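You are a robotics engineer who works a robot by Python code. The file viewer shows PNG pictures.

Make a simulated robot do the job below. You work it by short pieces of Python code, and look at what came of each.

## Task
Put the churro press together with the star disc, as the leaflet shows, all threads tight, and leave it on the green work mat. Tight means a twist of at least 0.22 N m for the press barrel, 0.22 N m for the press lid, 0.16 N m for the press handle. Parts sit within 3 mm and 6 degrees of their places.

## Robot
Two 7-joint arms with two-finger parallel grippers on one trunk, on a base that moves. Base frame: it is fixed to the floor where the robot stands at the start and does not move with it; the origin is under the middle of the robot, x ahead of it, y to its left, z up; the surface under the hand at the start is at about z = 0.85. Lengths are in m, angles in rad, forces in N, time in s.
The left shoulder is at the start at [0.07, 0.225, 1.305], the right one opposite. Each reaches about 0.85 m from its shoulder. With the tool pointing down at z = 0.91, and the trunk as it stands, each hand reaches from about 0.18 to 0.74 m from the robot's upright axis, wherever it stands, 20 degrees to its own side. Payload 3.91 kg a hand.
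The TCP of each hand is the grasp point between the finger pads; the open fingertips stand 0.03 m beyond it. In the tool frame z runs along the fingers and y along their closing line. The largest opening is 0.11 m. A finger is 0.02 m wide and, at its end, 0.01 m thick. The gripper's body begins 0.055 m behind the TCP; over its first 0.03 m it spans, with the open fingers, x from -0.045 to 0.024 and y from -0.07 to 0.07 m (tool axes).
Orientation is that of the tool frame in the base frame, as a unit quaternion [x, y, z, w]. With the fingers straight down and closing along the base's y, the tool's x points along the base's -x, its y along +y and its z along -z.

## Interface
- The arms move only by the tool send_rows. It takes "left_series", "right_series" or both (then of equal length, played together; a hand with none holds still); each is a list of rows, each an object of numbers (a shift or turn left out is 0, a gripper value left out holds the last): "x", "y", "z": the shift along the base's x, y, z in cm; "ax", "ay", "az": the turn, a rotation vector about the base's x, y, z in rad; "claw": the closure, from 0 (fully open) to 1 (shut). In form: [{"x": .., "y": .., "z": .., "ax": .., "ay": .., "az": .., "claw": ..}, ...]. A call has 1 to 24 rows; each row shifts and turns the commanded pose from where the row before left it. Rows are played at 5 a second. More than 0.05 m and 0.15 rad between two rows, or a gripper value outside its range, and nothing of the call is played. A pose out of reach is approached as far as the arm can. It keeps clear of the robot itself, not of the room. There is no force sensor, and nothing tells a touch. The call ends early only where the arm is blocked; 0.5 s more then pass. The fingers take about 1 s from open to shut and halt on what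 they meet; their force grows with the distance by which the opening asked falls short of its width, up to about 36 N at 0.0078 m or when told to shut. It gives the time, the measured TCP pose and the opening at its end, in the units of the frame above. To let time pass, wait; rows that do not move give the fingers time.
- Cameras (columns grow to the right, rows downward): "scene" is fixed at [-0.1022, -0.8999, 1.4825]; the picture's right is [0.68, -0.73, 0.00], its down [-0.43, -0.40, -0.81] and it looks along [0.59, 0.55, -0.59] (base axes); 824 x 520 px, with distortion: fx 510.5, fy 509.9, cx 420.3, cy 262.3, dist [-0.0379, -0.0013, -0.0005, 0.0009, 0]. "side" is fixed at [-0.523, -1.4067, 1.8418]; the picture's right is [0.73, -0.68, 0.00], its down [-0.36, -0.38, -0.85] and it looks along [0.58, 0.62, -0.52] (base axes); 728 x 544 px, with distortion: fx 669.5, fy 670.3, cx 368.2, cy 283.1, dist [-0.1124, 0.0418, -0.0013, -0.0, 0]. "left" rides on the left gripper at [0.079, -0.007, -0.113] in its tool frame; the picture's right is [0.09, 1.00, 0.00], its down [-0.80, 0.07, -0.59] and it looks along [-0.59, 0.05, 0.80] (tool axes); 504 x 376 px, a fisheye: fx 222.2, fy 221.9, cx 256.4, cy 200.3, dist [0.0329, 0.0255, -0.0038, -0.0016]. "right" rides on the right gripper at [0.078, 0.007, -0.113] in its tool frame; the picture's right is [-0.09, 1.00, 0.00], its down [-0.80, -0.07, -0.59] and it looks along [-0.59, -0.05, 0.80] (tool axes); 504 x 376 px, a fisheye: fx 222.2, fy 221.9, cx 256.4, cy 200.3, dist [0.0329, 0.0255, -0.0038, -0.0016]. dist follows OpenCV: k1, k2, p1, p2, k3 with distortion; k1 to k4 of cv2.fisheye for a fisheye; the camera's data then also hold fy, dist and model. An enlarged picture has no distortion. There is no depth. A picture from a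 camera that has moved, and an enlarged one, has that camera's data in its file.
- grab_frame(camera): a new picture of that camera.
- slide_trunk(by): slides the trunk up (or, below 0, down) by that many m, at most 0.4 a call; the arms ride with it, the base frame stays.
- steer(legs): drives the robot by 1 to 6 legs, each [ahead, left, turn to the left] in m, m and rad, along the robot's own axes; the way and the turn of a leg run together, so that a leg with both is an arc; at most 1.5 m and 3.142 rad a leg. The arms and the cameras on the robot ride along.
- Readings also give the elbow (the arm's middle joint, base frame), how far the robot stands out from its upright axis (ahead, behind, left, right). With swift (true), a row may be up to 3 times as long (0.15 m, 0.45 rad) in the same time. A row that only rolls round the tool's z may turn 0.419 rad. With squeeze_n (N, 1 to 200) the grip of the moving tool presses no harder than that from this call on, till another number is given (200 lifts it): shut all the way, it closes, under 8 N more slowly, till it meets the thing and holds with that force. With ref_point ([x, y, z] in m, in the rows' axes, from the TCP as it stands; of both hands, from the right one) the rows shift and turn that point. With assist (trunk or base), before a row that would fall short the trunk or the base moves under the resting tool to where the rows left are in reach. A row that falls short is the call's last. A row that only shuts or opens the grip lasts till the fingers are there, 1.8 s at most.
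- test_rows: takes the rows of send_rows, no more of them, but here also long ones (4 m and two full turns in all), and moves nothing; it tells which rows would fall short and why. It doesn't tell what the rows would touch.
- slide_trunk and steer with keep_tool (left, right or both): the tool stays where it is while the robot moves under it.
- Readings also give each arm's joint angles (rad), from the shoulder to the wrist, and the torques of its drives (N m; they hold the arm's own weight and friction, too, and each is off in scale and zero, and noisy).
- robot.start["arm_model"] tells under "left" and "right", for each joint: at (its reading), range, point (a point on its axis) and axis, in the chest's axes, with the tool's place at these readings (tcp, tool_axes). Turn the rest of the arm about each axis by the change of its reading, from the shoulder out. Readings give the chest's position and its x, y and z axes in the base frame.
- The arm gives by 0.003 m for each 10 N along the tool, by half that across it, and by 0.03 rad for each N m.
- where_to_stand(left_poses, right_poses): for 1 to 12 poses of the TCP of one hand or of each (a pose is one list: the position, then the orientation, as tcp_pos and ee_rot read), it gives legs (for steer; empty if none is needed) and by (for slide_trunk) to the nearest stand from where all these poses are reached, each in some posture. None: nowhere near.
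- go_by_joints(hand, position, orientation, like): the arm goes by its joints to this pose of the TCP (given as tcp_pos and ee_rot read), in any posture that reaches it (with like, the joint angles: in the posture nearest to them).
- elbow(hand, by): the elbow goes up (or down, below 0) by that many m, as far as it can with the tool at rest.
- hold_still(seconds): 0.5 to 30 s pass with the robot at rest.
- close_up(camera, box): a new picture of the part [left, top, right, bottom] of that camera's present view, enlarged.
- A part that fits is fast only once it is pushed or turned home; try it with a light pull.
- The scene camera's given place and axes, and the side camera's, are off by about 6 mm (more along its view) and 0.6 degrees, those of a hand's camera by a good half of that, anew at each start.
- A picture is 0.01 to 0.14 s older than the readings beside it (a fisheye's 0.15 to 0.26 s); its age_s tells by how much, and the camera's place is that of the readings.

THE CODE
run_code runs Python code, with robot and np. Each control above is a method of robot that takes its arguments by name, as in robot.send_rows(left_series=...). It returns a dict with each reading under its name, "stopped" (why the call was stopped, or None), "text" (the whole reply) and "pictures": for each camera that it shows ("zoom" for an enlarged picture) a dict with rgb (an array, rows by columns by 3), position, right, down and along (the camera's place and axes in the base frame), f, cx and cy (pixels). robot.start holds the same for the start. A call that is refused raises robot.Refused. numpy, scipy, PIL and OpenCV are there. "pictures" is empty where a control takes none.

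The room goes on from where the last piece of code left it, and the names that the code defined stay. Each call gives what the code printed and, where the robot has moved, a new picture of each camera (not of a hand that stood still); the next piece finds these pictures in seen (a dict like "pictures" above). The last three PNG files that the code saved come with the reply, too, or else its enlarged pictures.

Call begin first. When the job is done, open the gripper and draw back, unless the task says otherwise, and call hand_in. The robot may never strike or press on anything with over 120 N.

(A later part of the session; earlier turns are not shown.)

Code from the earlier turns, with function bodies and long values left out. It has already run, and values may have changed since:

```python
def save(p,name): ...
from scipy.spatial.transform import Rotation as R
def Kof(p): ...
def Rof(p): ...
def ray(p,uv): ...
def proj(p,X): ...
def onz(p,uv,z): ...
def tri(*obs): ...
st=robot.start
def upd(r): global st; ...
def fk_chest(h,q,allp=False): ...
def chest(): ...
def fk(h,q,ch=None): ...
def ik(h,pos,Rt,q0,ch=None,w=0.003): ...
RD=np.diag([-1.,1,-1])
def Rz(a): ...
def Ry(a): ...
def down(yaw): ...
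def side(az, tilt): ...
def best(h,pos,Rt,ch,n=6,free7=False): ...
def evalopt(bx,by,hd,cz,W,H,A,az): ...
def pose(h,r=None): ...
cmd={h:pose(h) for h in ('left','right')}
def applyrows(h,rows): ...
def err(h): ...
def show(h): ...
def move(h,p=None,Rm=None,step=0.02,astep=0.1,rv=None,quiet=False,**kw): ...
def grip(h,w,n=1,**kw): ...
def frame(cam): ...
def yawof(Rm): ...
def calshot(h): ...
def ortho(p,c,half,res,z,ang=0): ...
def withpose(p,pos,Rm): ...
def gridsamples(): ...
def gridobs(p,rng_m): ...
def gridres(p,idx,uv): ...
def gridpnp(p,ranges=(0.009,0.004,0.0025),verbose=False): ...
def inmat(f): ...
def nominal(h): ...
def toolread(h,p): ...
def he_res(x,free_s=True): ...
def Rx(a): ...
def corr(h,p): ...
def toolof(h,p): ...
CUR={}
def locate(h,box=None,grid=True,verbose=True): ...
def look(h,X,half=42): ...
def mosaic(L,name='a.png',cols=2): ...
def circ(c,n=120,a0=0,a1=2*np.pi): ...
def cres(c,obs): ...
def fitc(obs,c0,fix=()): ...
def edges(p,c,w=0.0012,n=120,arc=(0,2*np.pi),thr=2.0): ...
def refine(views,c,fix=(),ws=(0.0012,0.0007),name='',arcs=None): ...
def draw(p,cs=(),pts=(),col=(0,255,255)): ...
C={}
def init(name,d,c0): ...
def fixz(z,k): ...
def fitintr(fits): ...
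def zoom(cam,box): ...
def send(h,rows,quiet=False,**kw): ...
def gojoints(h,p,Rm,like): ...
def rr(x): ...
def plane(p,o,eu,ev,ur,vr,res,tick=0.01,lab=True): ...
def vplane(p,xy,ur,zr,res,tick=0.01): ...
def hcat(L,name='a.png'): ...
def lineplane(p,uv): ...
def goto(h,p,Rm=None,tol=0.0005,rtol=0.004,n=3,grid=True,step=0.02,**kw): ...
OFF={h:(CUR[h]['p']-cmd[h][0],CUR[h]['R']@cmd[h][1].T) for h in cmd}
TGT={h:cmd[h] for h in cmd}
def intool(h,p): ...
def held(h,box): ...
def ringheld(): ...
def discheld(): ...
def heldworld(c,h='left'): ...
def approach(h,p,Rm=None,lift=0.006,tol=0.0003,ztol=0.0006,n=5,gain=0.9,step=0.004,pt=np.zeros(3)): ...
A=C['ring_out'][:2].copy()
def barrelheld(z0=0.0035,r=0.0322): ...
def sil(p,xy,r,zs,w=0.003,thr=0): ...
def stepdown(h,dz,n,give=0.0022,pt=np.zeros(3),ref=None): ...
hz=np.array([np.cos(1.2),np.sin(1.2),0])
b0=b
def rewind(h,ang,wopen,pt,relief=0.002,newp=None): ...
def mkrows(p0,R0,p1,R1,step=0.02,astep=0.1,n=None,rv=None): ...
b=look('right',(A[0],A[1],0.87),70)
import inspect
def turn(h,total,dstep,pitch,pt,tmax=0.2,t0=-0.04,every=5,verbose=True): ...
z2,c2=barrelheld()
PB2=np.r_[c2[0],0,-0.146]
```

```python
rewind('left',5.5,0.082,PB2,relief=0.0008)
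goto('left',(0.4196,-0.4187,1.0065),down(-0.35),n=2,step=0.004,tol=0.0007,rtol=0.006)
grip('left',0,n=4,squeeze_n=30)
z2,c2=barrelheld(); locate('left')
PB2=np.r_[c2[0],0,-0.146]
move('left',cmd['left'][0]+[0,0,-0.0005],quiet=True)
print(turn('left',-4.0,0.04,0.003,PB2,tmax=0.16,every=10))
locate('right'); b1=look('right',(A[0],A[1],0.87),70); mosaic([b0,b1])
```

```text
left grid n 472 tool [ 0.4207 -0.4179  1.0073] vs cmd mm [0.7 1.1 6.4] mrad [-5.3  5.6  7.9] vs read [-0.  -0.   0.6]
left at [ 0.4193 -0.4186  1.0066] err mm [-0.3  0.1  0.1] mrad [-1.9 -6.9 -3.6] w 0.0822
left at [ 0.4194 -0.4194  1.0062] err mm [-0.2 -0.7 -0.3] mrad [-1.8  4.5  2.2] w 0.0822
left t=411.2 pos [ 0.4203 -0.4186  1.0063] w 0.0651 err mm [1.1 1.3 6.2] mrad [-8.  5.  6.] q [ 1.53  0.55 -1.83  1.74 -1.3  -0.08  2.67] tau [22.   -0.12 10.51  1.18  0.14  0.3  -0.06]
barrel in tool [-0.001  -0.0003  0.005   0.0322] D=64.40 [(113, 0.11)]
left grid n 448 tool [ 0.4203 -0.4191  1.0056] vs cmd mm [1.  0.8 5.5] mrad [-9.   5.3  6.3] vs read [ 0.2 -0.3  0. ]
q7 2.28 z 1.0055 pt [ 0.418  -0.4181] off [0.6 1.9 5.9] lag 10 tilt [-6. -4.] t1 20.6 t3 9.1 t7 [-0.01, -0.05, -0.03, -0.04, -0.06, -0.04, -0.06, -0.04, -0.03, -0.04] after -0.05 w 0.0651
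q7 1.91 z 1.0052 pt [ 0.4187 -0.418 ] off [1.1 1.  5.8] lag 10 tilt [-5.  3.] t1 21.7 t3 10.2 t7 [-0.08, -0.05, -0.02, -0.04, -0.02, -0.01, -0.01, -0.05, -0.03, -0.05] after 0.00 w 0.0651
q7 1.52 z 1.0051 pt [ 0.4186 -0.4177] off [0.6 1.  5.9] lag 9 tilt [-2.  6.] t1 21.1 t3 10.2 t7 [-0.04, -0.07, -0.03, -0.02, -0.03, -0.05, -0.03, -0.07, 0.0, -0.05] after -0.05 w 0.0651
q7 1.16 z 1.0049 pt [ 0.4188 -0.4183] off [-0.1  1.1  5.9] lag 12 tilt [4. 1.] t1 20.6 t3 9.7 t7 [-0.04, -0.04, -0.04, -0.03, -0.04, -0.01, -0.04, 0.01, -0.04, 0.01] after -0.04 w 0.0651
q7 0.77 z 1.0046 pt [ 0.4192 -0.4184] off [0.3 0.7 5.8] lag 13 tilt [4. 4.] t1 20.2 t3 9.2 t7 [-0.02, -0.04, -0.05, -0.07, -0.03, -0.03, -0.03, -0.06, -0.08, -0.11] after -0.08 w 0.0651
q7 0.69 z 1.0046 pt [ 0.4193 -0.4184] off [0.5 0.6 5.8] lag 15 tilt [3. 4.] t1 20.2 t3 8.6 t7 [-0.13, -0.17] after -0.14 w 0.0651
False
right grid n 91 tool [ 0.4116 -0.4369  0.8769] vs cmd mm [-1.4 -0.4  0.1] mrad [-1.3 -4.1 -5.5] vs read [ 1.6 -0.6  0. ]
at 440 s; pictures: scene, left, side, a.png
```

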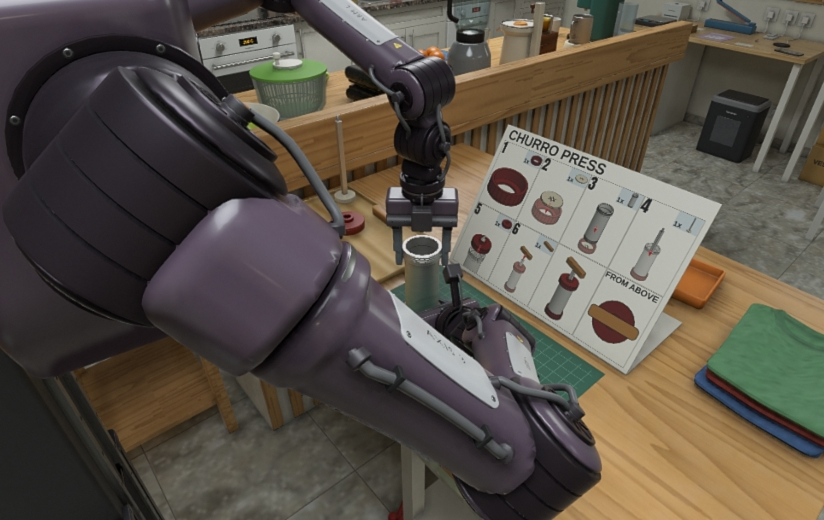

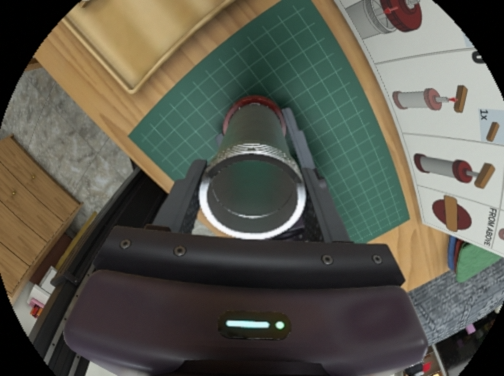

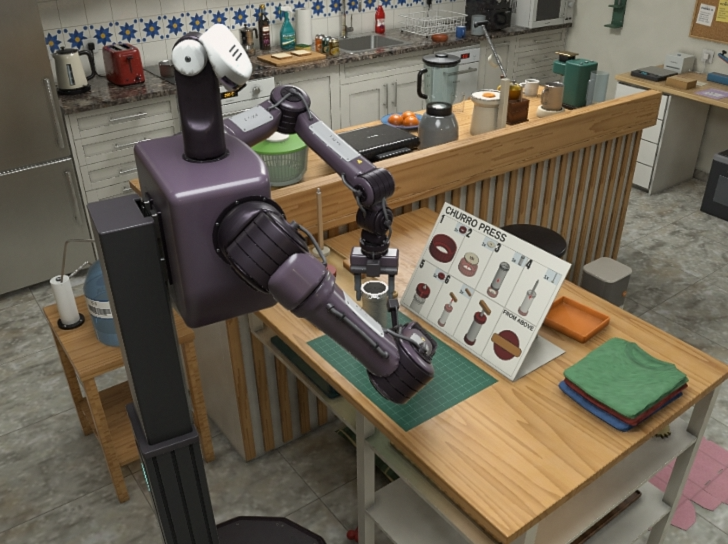

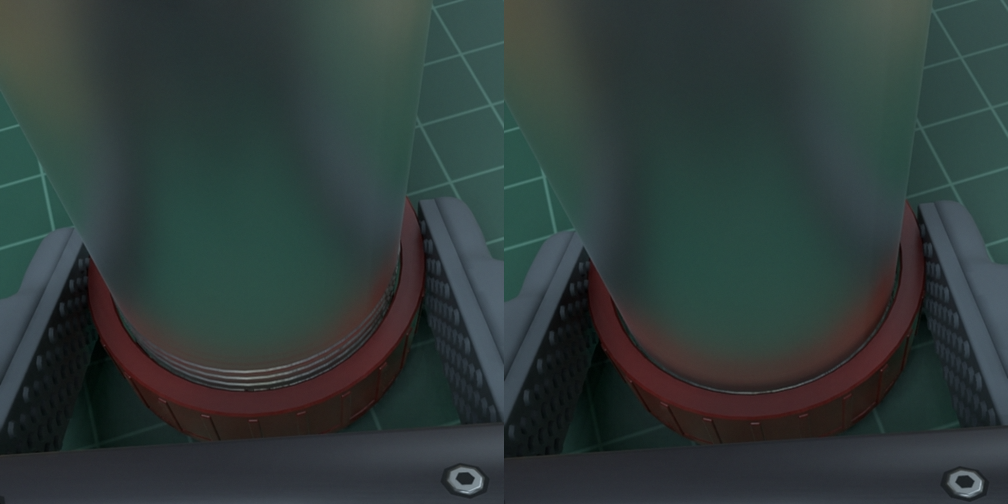

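```python
print(turn('left',-0.75,0.03,0.003,PB2,tmax=0.40,every=4))
T=[]
for i in range(6): upd(robot.hold_still(seconds=0.5)); T.append(st['left_joint torques'][6])
print(T,np.mean(T)+0.04, st['right_joint torques'])
locate('right'); b2=look('right',(A[0],A[1],0.87),70); mosaic([b1,b2])
```

```text
q7 0.59 z 1.0046 pt [ 0.4195 -0.4185] off [0.3 0.8 5.8] lag 21 tilt [5. 3.] t1 19.4 t3 8.5 t7 [-0.2, -0.19, -0.22, -0.24] after -0.21 w 0.0651
q7 0.47 z 1.0045 pt [ 0.419  -0.4194] off [-0.3  0.   5.7] lag 15 tilt [6. 1.] t1 20.0 t3 7.8 t7 [-0.26, -0.17, -0.11, -0.13] after -0.14 w 0.0644
q7 0.36 z 1.0044 pt [ 0.4196 -0.4192] off [-0.1  0.5  5.6] lag 18 tilt [7. 0.] t1 19.7 t3 7.8 t7 [-0.15, -0.26, -0.29, -0.28] after -0.24 w 0.0638
q7 0.28 z 1.0043 pt [ 0.4191 -0.4193] off [-0.1  0.2  5.7] lag 26 tilt [5. 1.] t1 19.2 t3 7.6 t7 [-0.28, -0.28, -0.48] after -0.44 w 0.0638
False
[-0.51, -0.47, -0.44, -0.49, -0.46, -0.49] -0.43666666666666676 [14.37, -0.69, 5.87, 4.59, 0.91, 0.56, -0.21]
right grid n 91 tool [ 0.412  -0.4366  0.8769] vs cmd mm [-1.  -0.2  0.1] mrad [ -0.4  -1.6 -19.1] vs read [ 0.  -0.   0.9]
at 452 s; pictures: scene, left, side, a.png
```

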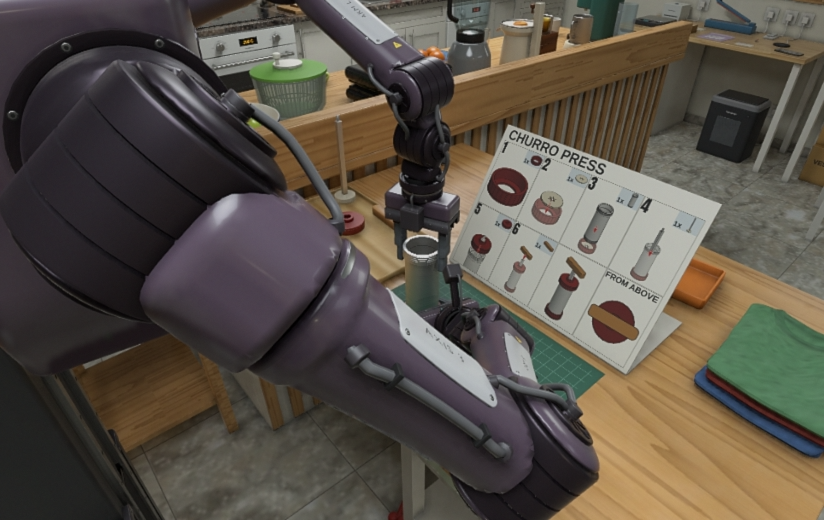

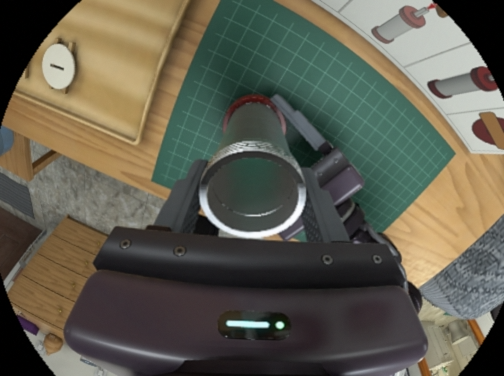

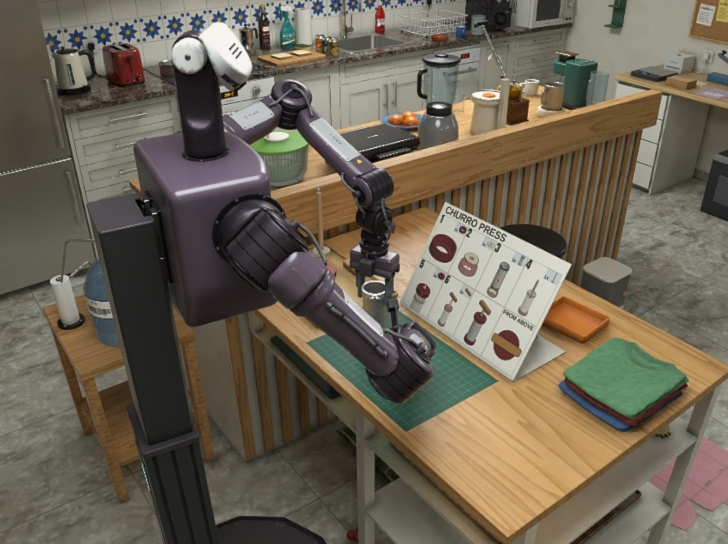

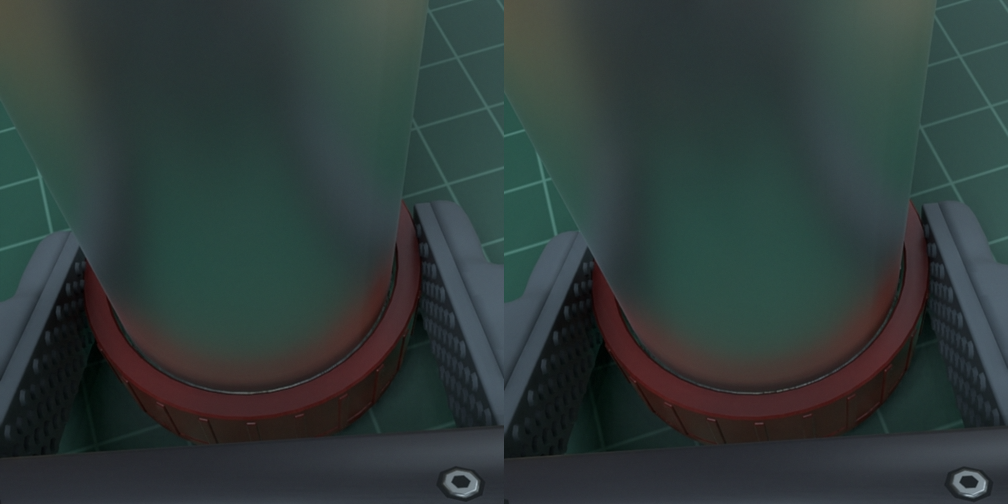

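```python
move('left',cmd['left'][0]+[0,0,0.0007],Rz(0.015)@cmd['left'][1])
grip('left',0.085,n=2)
move('left',cmd['left'][0]+[0,0,0.06],step=0.012,quiet=True)
grip('right',0.095,n=2)
move('right',cmd['right'][0]+[0,0,0.004],quiet=True)
move('right',cmd['right'][0]-0.07*hz+[0,0,0.02],step=0.012,quiet=True)
goto('right',np.r_[A-0.14*hz[:2],0.96],side(1.2,0.15),n=1,step=0.015)
n=int(np.ceil(2.4/0.14)); send('left',mkrows(*cmd['left'],cmd['left'][0],None,n=n,rv=np.array([0,0,-0.35-yawof(cmd['left'][1])])))
locate('left')
a=look('left',(A[0],A[1],1.009),55); b=look('right',(A[0],A[1],0.93),100); b2=look('right',(A[0],A[1],1.0))
c=refine([a,b2],np.r_[A,1.009,0.0322],ws=(0.002,0.001),name='btop'); C['btop']=c
ci=refine([a],np.r_[c[:3],0.0277],fix=(2,),name='bin')
hcat([draw(a,[c,ci]),draw(b2,[c]),vplane(b,A,(-0.05,0.05),(0.82,1.03),0.0003)])
```

```text
left t=452.7 pos [ 0.4177 -0.4193  1.0044] w 0.0638 err mm [0.3 0.6 5.1] mrad [ 6. -1. 16.] q [ 1.78  0.45 -2.15  1.8  -1.05  0.06  0.28] tau [18.53 -1.27  8.02  0.83 -0.46  0.55 -0.31]
left t=453.6 pos [ 0.4173 -0.4188  1.0044] w 0.0849 err mm [-0.1  1.1  5.1] mrad [13.  6.  6.] q [ 1.78  0.45 -2.15  1.8  -1.06  0.07  0.27] tau [22.29 -0.55  9.6  -1.04 -0.13  0.13 -0.07]
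right t=456.2 pos [ 0.4119 -0.4363  0.8764] w 0.0954 err mm [-1.1  0.1 -0.5] mrad [ 2. -1. -2.] q [ 0.67  0.42 -1.4   1.28 -0.39  0.24 -2.6 ] tau [13.78 -1.25  5.63  5.73  0.91  0.83 -0.06]
right at [ 0.3699 -0.5499  0.9608] err mm [ 0.7 -0.4  0.8] mrad [-0.6 -0.7  3. ] w 0.0954
left t=465.0 pos [ 0.4172 -0.4192  1.0649] w 0.0849 err mm [-0.2  0.7  5.6] mrad [-8.  3.  6.] q [ 1.78  0.54 -1.93  1.85 -1.28  0.1   2.77] tau [22.01 -0.84 10.23 -0.98 -0.13  0.23 -0.06]
left grid n 824 tool [ 0.4172 -0.4194  1.065 ] vs cmd mm [-0.3  0.5  5.7] mrad [-6.6  4.7  5.2] vs read [-0.1 -0.3 -0.1]
btop [ 0.42   -0.4191  1.0089  0.0324] D=64.78 [(117, 0.06), (106, 0.17)]
bin [ 0.4195 -0.419   1.0089  0.0275] D=54.91 [(100, 0.08)]
at 465 s; pictures: scene, right, left, side, a.png
```

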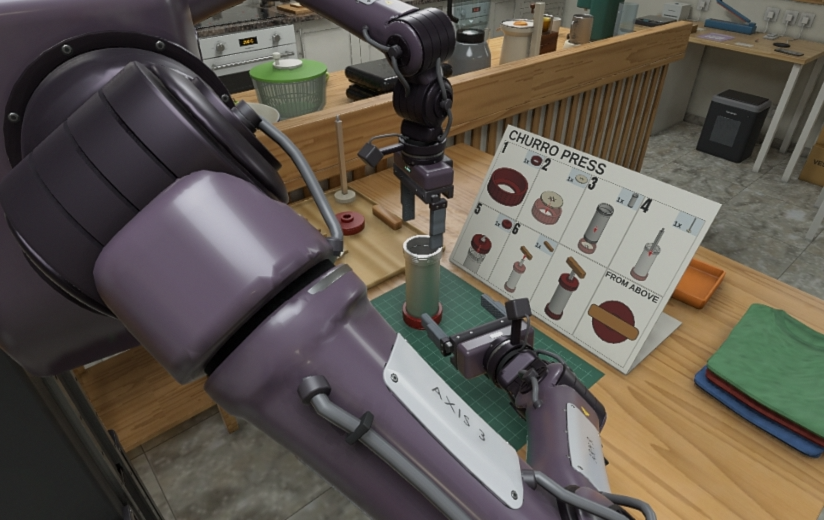

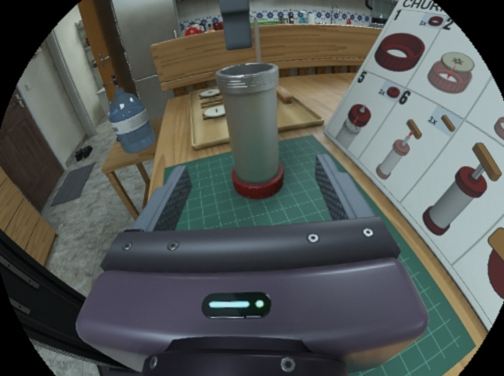

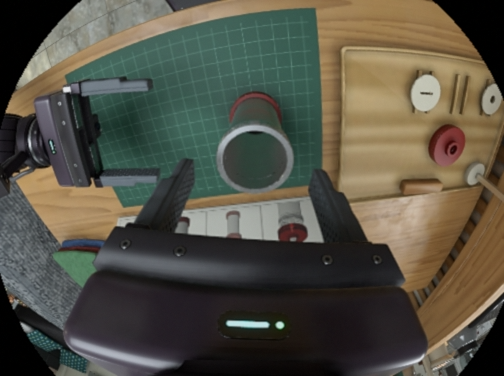

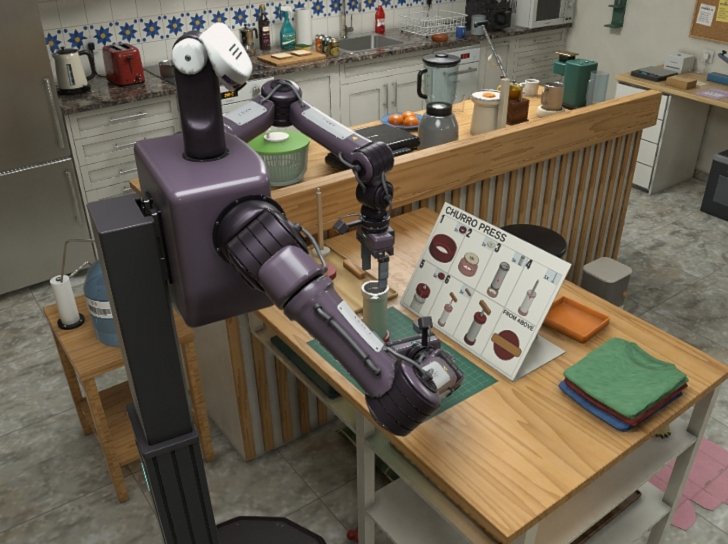

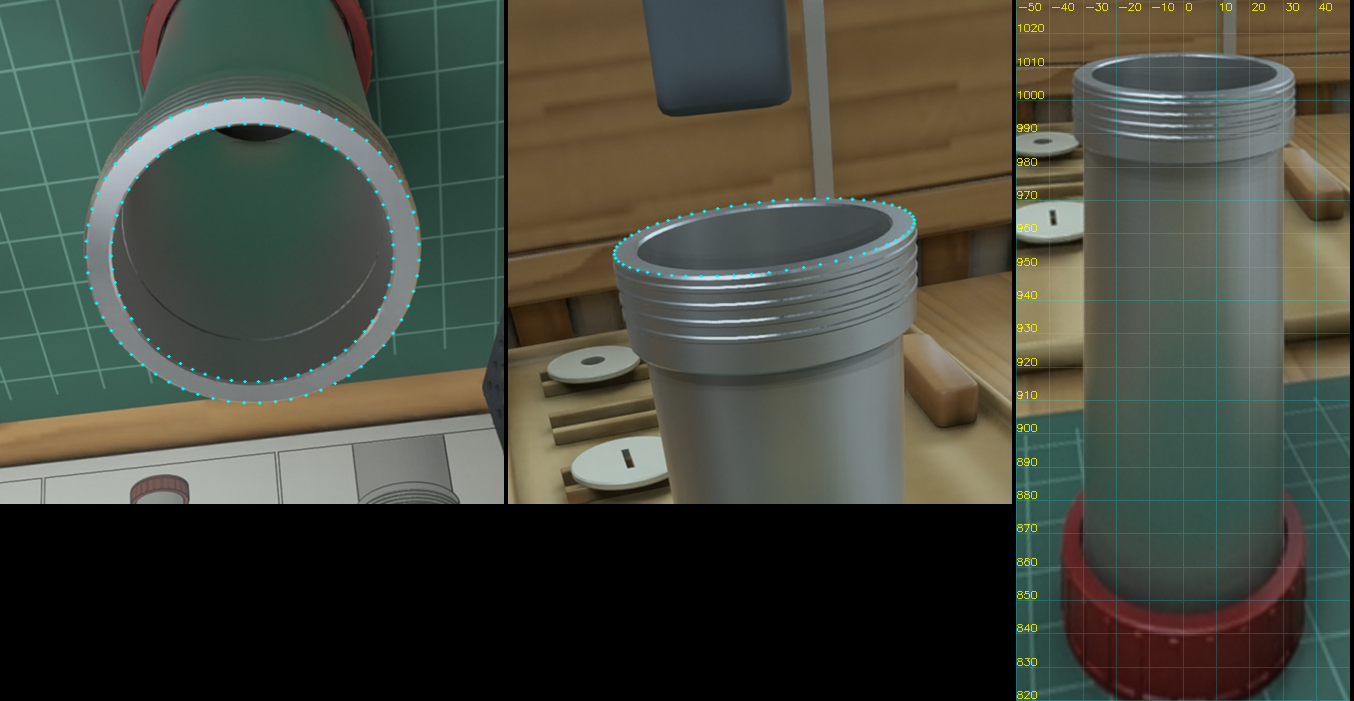

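```python
A=C['btop'][:2].copy()
OFF['left']=(CUR['left']['p']-cmd['left'][0],CUR['left']['R']@cmd['left'][1].T)
def trypath(h,pts):
    p0,R0=cmd[h]; rows=[]
    for p,Rm in pts:
        p=np.array(p)-OFF[h][0]; Rm=OFF[h][1].T@Rm
        rows+=mkrows(p0,R0,p,Rm,n=3); p0,R0=p,Rm
    print(robot.test_rows(**{h+'_series':rows})['text'])
D1=down(-0.12)
trypath('left',[((0.45,-0.35,1.125),D1),((0.61,0.02,1.125),D1),((0.61,0.02,1.04),D1),((0.61,0.02,1.10),D1),((0.48,-0.22,1.205),down(-0.37)),((A[0],A[1],1.205),down(-0.37)),((A[0],A[1],1.04),down(-0.37))])
```

```text
every row is in reach
at 465 s; pictures: scene, side
```

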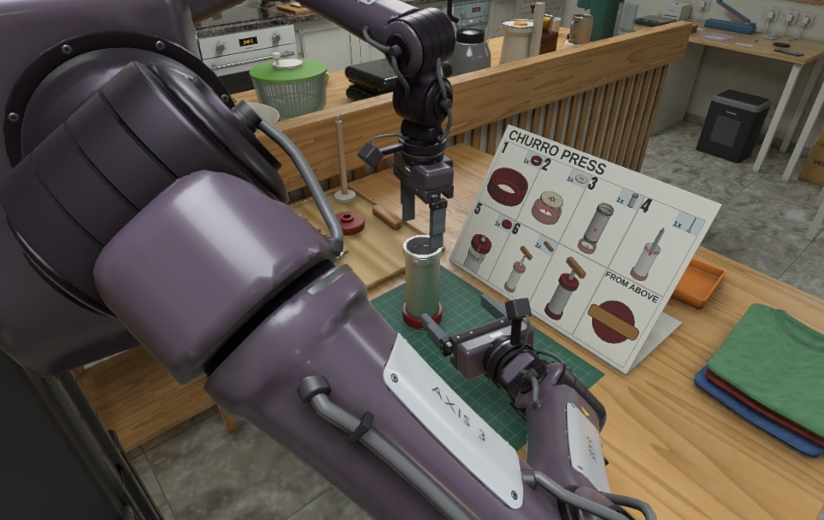

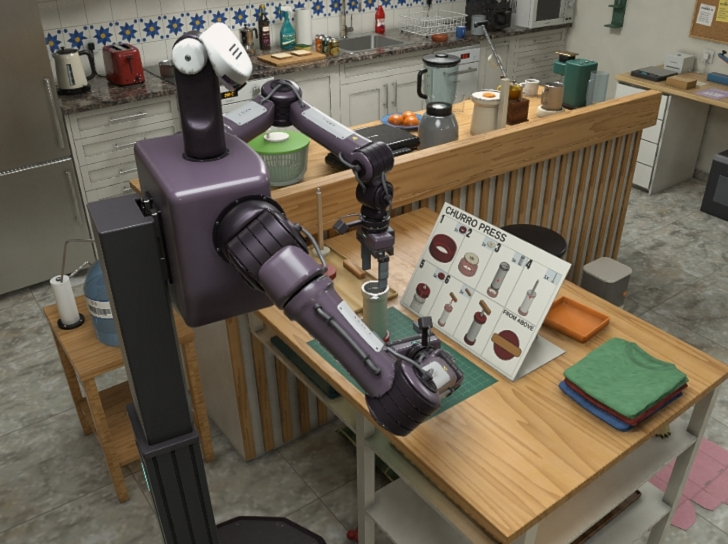

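```python
def mv(h,p,Rm=None,**kw):
    Rm=TGT[h][1] if Rm is None else Rm; TGT[h]=(np.array(p,float),Rm)
    return move(h,np.array(p)-OFF[h][0],OFF[h][1].T@Rm,**kw)
mv('left',(0.45,-0.35,1.125),D1,step=0.025,quiet=True)
grip('left',0.05)
mv('left',(0.59,-0.03,1.125),D1,step=0.025,quiet=True)
goto('left',(0.6095,0.021,1.122),D1,n=1,step=0.012,grid=False); show('left')
locate('right')
a=look('left',(0.61,0.021,1.06)); a2=look('left',(0.61,0.021,0.87)); b=look('right',(0.61,0.021,1.06))
c=refine([a2],C['pl'],fix=(2,),ws=(0.003,0.001),name='piston')
mosaic([draw(a,pts=[np.r_[c[:2],1.072]]),draw(a2,[c]),draw(b,pts=[np.r_[c[:2],1.072]])],cols=3)
```

```text
left t=467.9 pos [ 0.4493 -0.3513  1.1247] w 0.0505 err mm [-0.9 -0.8  5.4] mrad [-8.  5.  5.] q [ 2.02  0.72 -2.04  1.9  -1.3   0.26  2.84] tau [19.54 -2.72 10.22 -2.27 -0.09  0.2  -0.03]
left at [0.6116 0.022  1.1207] err mm [ 2.1  1.  -1.3] mrad [ 0.2 -3.  -0.7] w 0.0505
left t=473.7 pos [0.6117 0.0218 1.1202] w 0.0505 err mm [2.  1.3 3.9] mrad [-7.  0.  5.] q [ 1.94  0.9  -2.4   0.77 -1.35  0.54  1.54] tau [21.93 -7.32  5.71 -3.59 -0.05  0.08 -0.01]
right grid n 210 tool [ 0.3701 -0.5485  0.9609] vs cmd mm [0.2 0.7 1.2] mrad [-3.3 -0.1  2.2] vs read [ 0.1 -0.4  1.4]
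piston [0.6103 0.0235 0.868  0.0266] D=53.18 [(108, 0.05)]
at 474 s; pictures: scene, left, side, a.png
```

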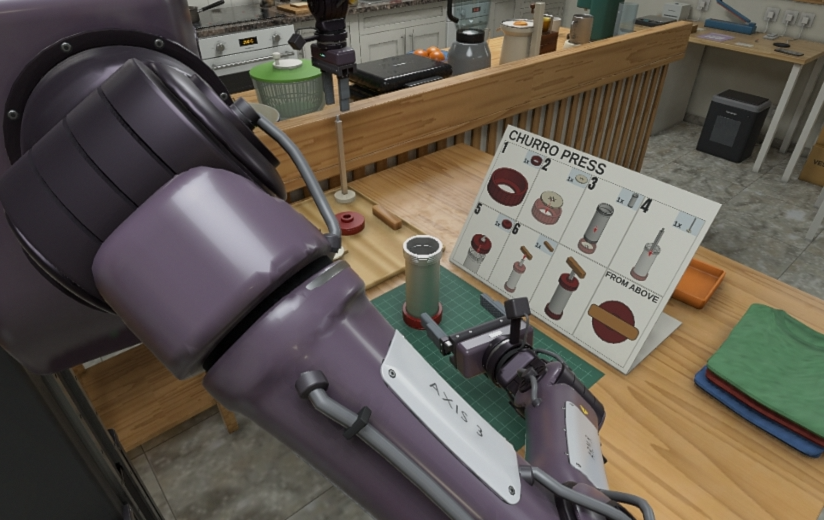

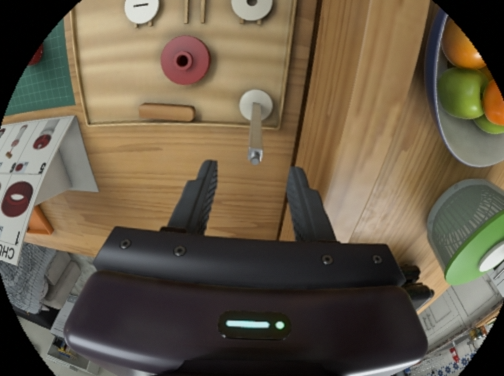

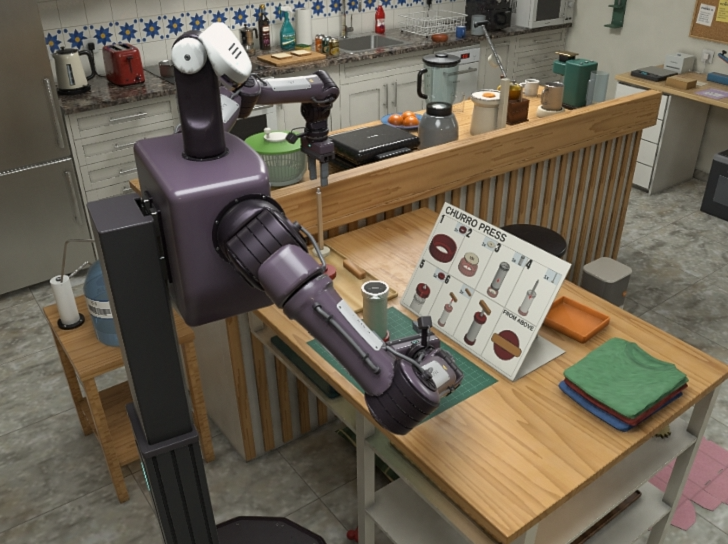

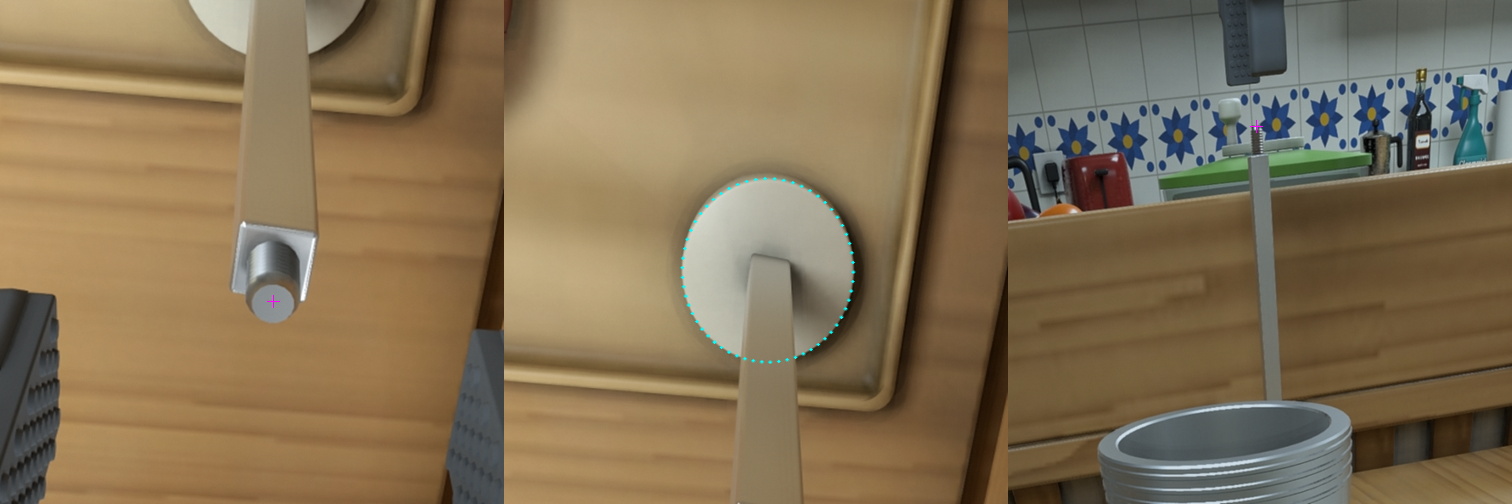

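```python
q=onz(a,[(239,222),(319,232),(306,301),(231,291)],1.059); print(q, q.mean(0)); d=q[1]-q[0]; print('side',np.linalg.norm(d),'yaw',np.arctan2(-d[0],d[1]))
print('stud',np.linalg.norm(onz(a,(246,293),1.070)-onz(a,(300,298),1.070)))
yr=np.arctan2(-d[0],d[1])
goto('left',(0.6103,0.0233,1.041),down(yr),n=2,step=0.008,grid=False,tol=0.001,rtol=0.005)
z=held('left',[205,150,305,250]); tipz=1.072-CUR['left']['p'][2]
save(draw(z,pts=[(0,0,tipz),(0,0,tipz-0.013)]),'a.png'); print(tipz)
```

```text
[[0.6039 0.0187 1.059 ]
 [0.6058 0.0304 1.059 ]
 [0.6169 0.0283 1.059 ]
 [0.6149 0.0169 1.059 ]] [0.6104 0.0236 1.059 ]
side 0.011841294178782354 yaw -0.1604204688079527
stud 0.007723888741994382
left at [0.6083 0.0239 1.0427] err mm [-2.   0.6  1.7] mrad [ 1.7 -0.2  2.7] w 0.0505
left at [0.6107 0.023  1.0416] err mm [ 0.4 -0.3  0.6] mrad [ 1.6 -0.4  2.1] w 0.0505
0.0304427094090709
at 479 s; pictures: scene, left, side, a.png
```

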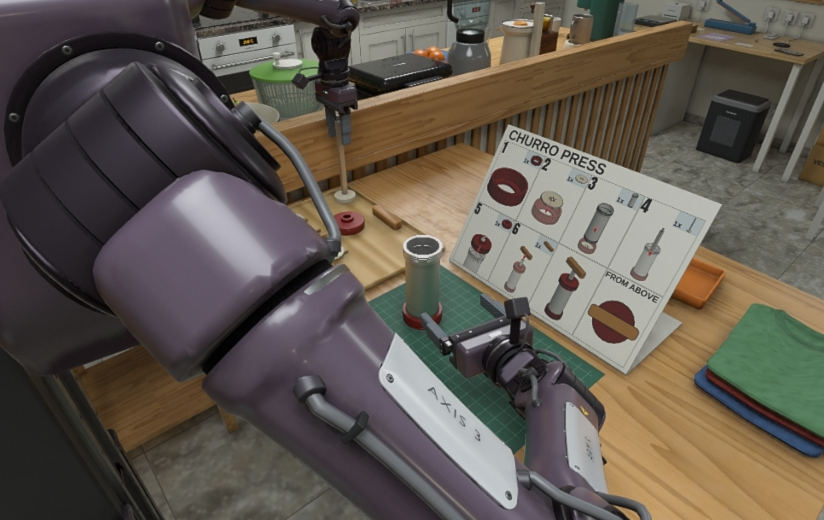

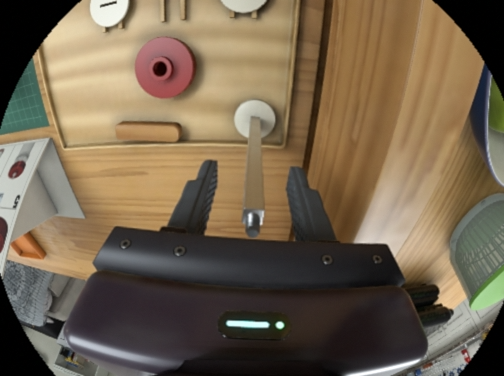

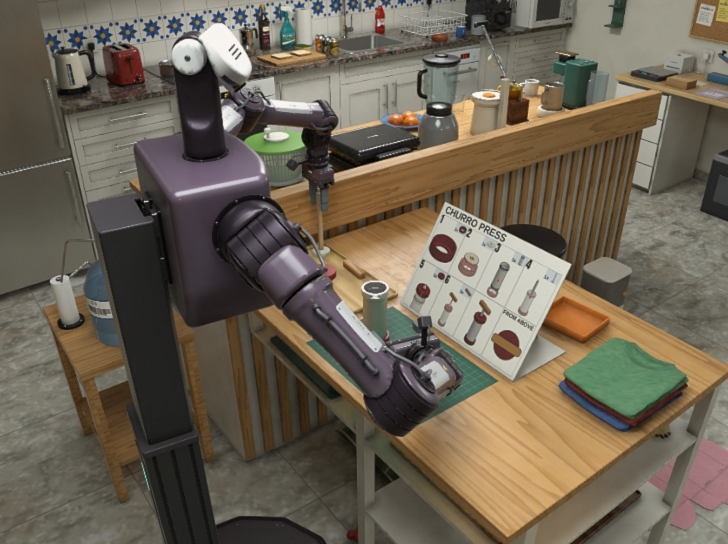

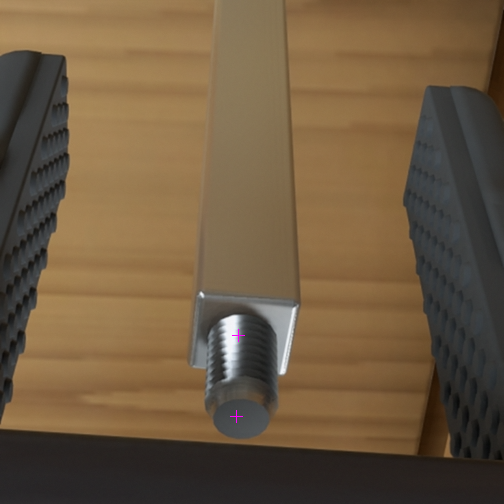

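```python
grip('left',0.022,n=1,quiet=True)
grip('left',0,n=4,squeeze_n=34)
move('left',cmd['left'][0]+[0,0,0.01],step=0.003)
def pistonheld():
    z=held('left',[213,78,297,162]); c=refine([z],np.array([0,0,-0.1735,0.0266]),ws=(0.004,0.002,0.001),fix=(2,),name='piston in tool'); return z,c
z,c=pistonheld()
move('left',cmd['left'][0]+[0,0,0.045],step=0.008); z2,c2=pistonheld()
mosaic([draw(z,[c]),draw(z2,[c2])])
```

```text
left t=481.3 pos [0.6103 0.0219 1.0423] w 0.0117 err mm [-0.1  0.7  7.4] mrad [-8.  2. 10.] q [ 1.74  0.91 -2.33  0.75 -1.18  0.52  1.57] tau [21.49 -3.    5.48 -3.7  -0.08  0.31 -0.06]
left t=482.5 pos [0.6106 0.0226 1.051 ] w 0.0117 err mm [0.2 1.4 6.1] mrad [-10.   0.   8.] q [ 1.76  0.92 -2.33  0.75 -1.21  0.52  1.56] tau [22.55 -4.85  5.51 -4.41 -0.1   0.22 -0.05]
piston in tool [-0.0012 -0.     -0.1735  0.0265] D=53.00 [(105, 0.04)]
left t=484.0 pos [0.6105 0.0247 1.0957] w 0.0117 err mm [0.1 3.5 5.8] mrad [-10.   0.   8.] q [ 1.87  0.92 -2.35  0.76 -1.32  0.52  1.5 ] tau [21.65 -7.03  5.36 -4.37 -0.13  0.16 -0.04]
piston in tool [-0.0012 -0.0001 -0.1735  0.0265] D=52.93 [(106, 0.05)]
at 484 s; pictures: scene, left, side, a.png
```

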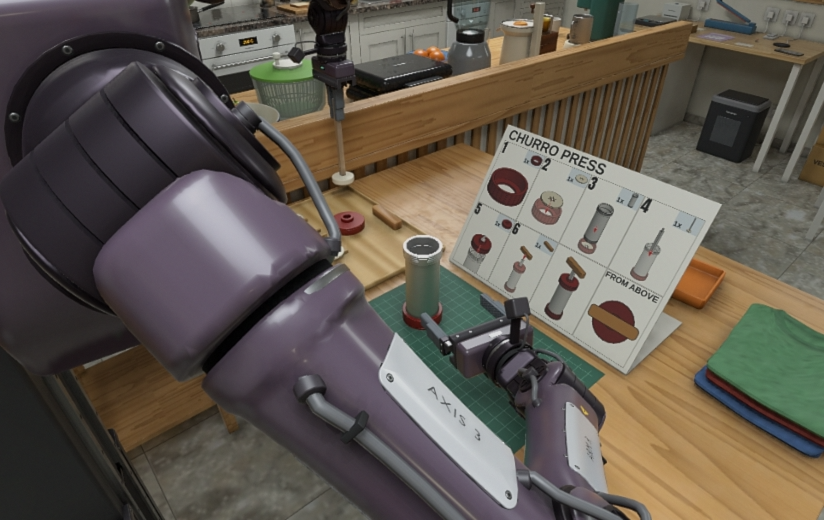

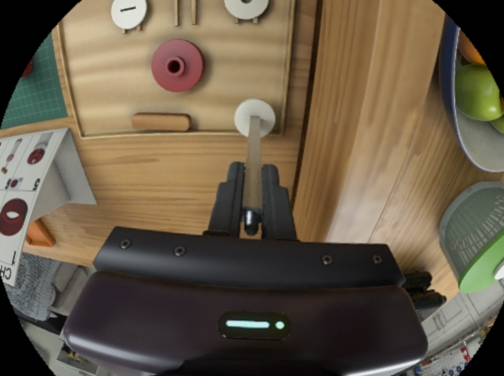

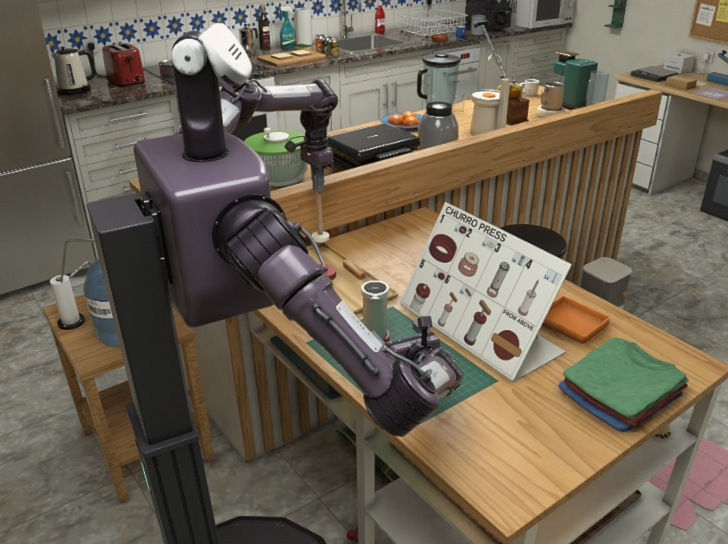

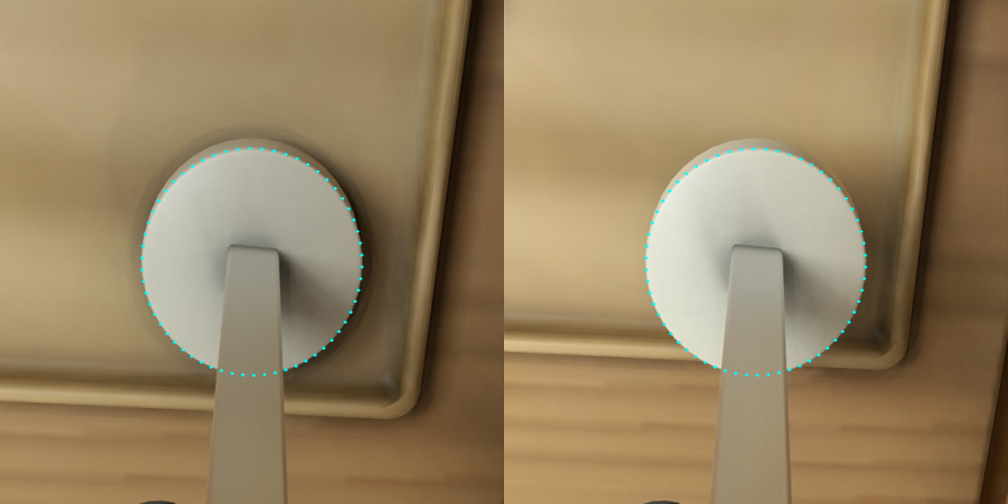

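```python
mv('left',(0.54,-0.10,1.14),down(-0.25),step=0.015,quiet=True)
mv('left',(0.46,-0.28,1.215),down(-0.37),step=0.015)
goto('left',(A[0]+0.001,A[1],1.215),down(-0.37),n=1,step=0.012)
goto('left',(A[0]+0.001,A[1],1.203),down(-0.37),n=1,step=0.004); show('left')
z2,c2=pistonheld(); d=heldworld(c2); print(d)
locate('right'); b=look('right',(A[0],A[1],1.015)); a=look('left',(A[0],A[1],1.01))
hcat([draw(a,[d,C['btop']]),draw(b,[d,C['btop']]),vplane(b,A,(-0.04,0.04),(0.98,1.05),0.00015,0.005)])
```

```text
left t=490.5 pos [ 0.4594 -0.2812  1.2155] w 0.0117 err mm [-0.3  0.6  7.2] mrad [-4.  6.  6.] q [ 2.38  0.85 -2.22  1.92 -1.4   0.48  2.39] tau [17.64 -5.49  9.57 -3.75 -0.11  0.12 -0.05]
left at [ 0.4196 -0.4187  1.2144] err mm [-1.4  0.4 -0.6] mrad [-2.2  3.9 -2.2] w 0.0117
left at [ 0.4229 -0.4192  1.2028] err mm [ 1.8 -0.  -0.2] mrad [-1.6  4.5 -4.1] w 0.0117
left t=496.1 pos [ 0.4239 -0.4191  1.2029] w 0.0117 err mm [1.8 2.2 6. ] mrad [-6. 10.  4.] q [ 2.24  0.51 -2.04  1.89 -1.27  0.51  2.77] tau [20.54 -0.08  9.18 -4.18 -0.06  0.17 -0.08]
piston in tool [-0.0015 -0.0005 -0.1735  0.0267] D=53.41 [(89, 0.14)]
[ 0.4205 -0.4193  1.0293  0.0267]
right grid n 212 tool [ 0.3699 -0.5498  0.9608] vs cmd mm [-0.  -0.6  1.1] mrad [-2.2 -0.3  2. ] vs read [-0.1  0.6  1.4]
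at 497 s; pictures: scene, left, side, a.png
```

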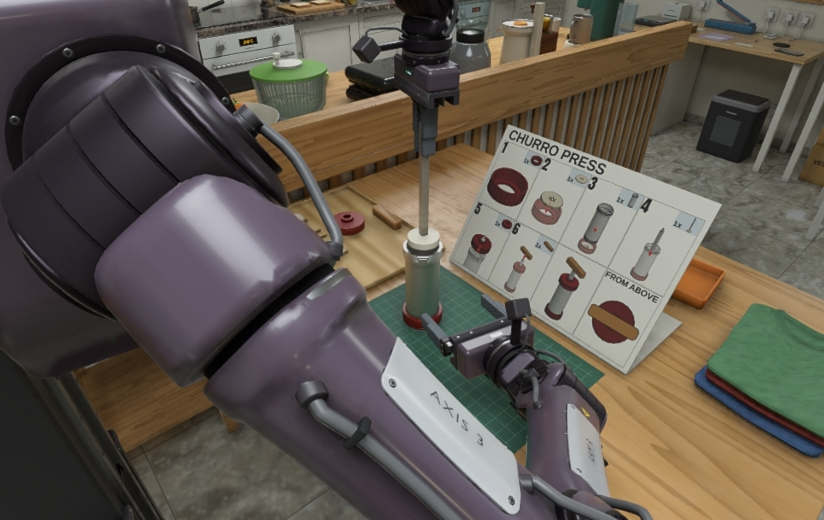

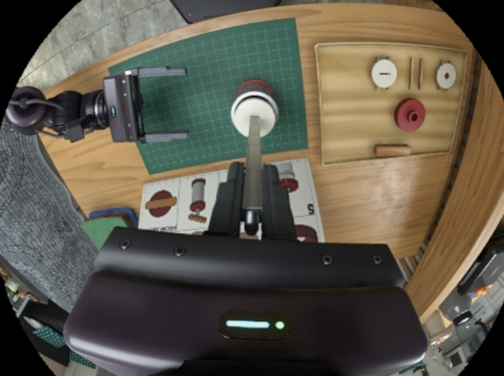

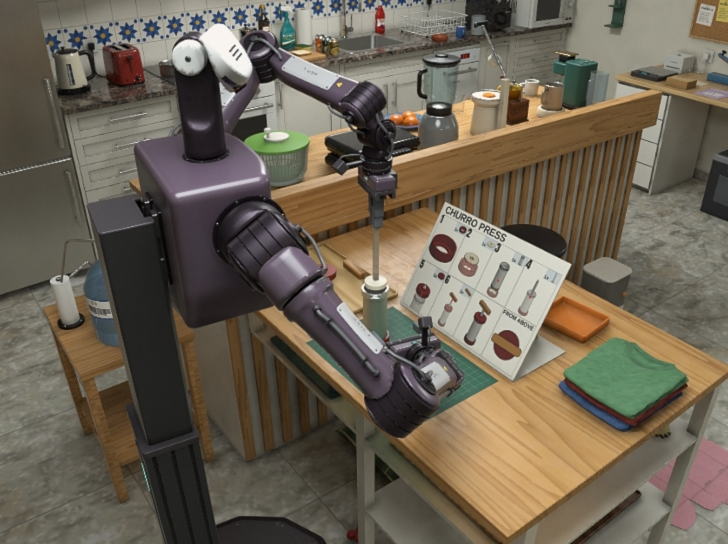

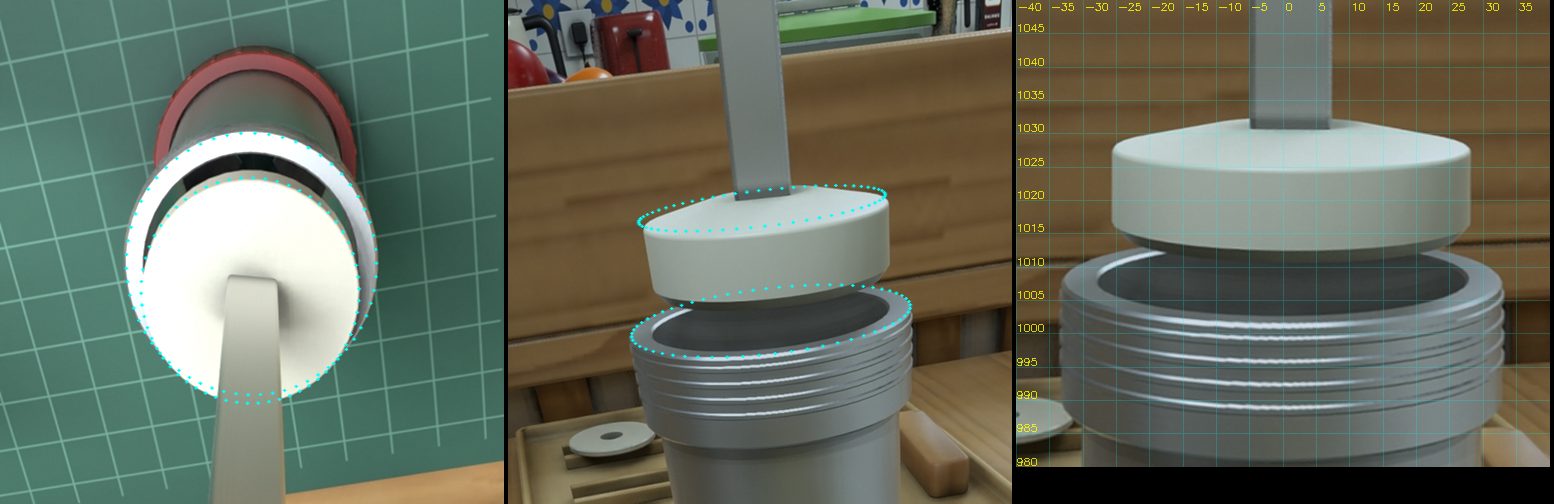

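```python
PP=np.array([-0.001,-0.0002,-0.188])
approach('left',(A[0],A[1],1.0115),down(-0.37),pt=PP,tol=0.0006,ztol=0.0015,gain=0.7)
def slide(h,pt,xy,zs,step=0.004,gain=0.6,give=0.0025):
    zoff=OFF[h][0][2]; e=np.zeros(3)
    for z in zs:
        c=CUR[h]; P=c['p']+c['R']@(RD@pt); e=np.r_[P[:2]-xy,0]; er=R.from_matrix(c['R']@TGT[h][1].T).as_rotvec()
        zc=z-pt[2]-zoff
        move(h,np.r_[(cmd[h][0]-gain*e)[:2],zc],step=step,quiet=True); c=locate(h,verbose=False); P=c['p']+c['R']@(RD@pt)
        print('pt',P,'err',np.round((P-np.r_[xy,z])*1000,1),'tilt',np.round(c['R'][:2,2]*1000,0),'tau',st[h+'_joint torques'])
        if P[2]-z>give: print('resistance'); return False
    return True
slide('left',PP,A,[1.006,1.0,0.99,0.975])
b=look('right',(A[0],A[1],1.0)); a=look('left',(A[0],A[1],1.0)); mosaic([draw(a,[C['btop']]),draw(b,[C['btop']])])
```

```text
left tcp [ 0.4216 -0.42    1.1984] err mm [ 1.91 -1.26 -1.15] mrad [-3.1 -6.9 -3. ] w 0.0117
left tcp [ 0.4201 -0.4172  1.2013] err mm [0.47 1.63 1.85] mrad [-2.4 -7.6 -3.8] w 0.0117
left tcp [ 0.42   -0.4202  1.1998] err mm [ 0.56 -1.39  0.35] mrad [-2.5 -8.2 -3.7] w 0.0117
left tcp [ 0.4183 -0.4177  1.1972] err mm [-1.38  1.24 -2.28] mrad [-1.9 -7.4 -3.3] w 0.0117
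left tcp [ 0.4207 -0.42    1.1997] err mm [ 1.13 -1.12  0.24] mrad [-2.3 -7.6 -3.4] w 0.0117
pt [ 0.4183 -0.4191  1.0061] err [-1.8  0.   0.1] tilt [ 8. -4.] tau [19.13, -0.78, 8.73, -3.92, 0.12, 0.11, -0.07]
pt [ 0.4205 -0.4196  1.0002] err [ 0.4 -0.5  0.2] tilt [ 7. -2.] tau [20.47, 0.02, 9.27, -3.9, -0.05, 0.13, -0.03]
pt [ 0.4203 -0.4203  0.9898] err [ 0.3 -1.2 -0.2] tilt [ 7. -3.] tau [20.5, -0.25, 9.65, -3.88, -0.04, 0.14, 0.0]
pt [ 0.419  -0.4186  0.9756] err [-1.   0.5  0.6] tilt [ 7. -3.] tau [21.03, -0.94, 9.55, -3.58, -0.08, 0.22, -0.05]
at 510 s; pictures: scene, left, side, a.png
```

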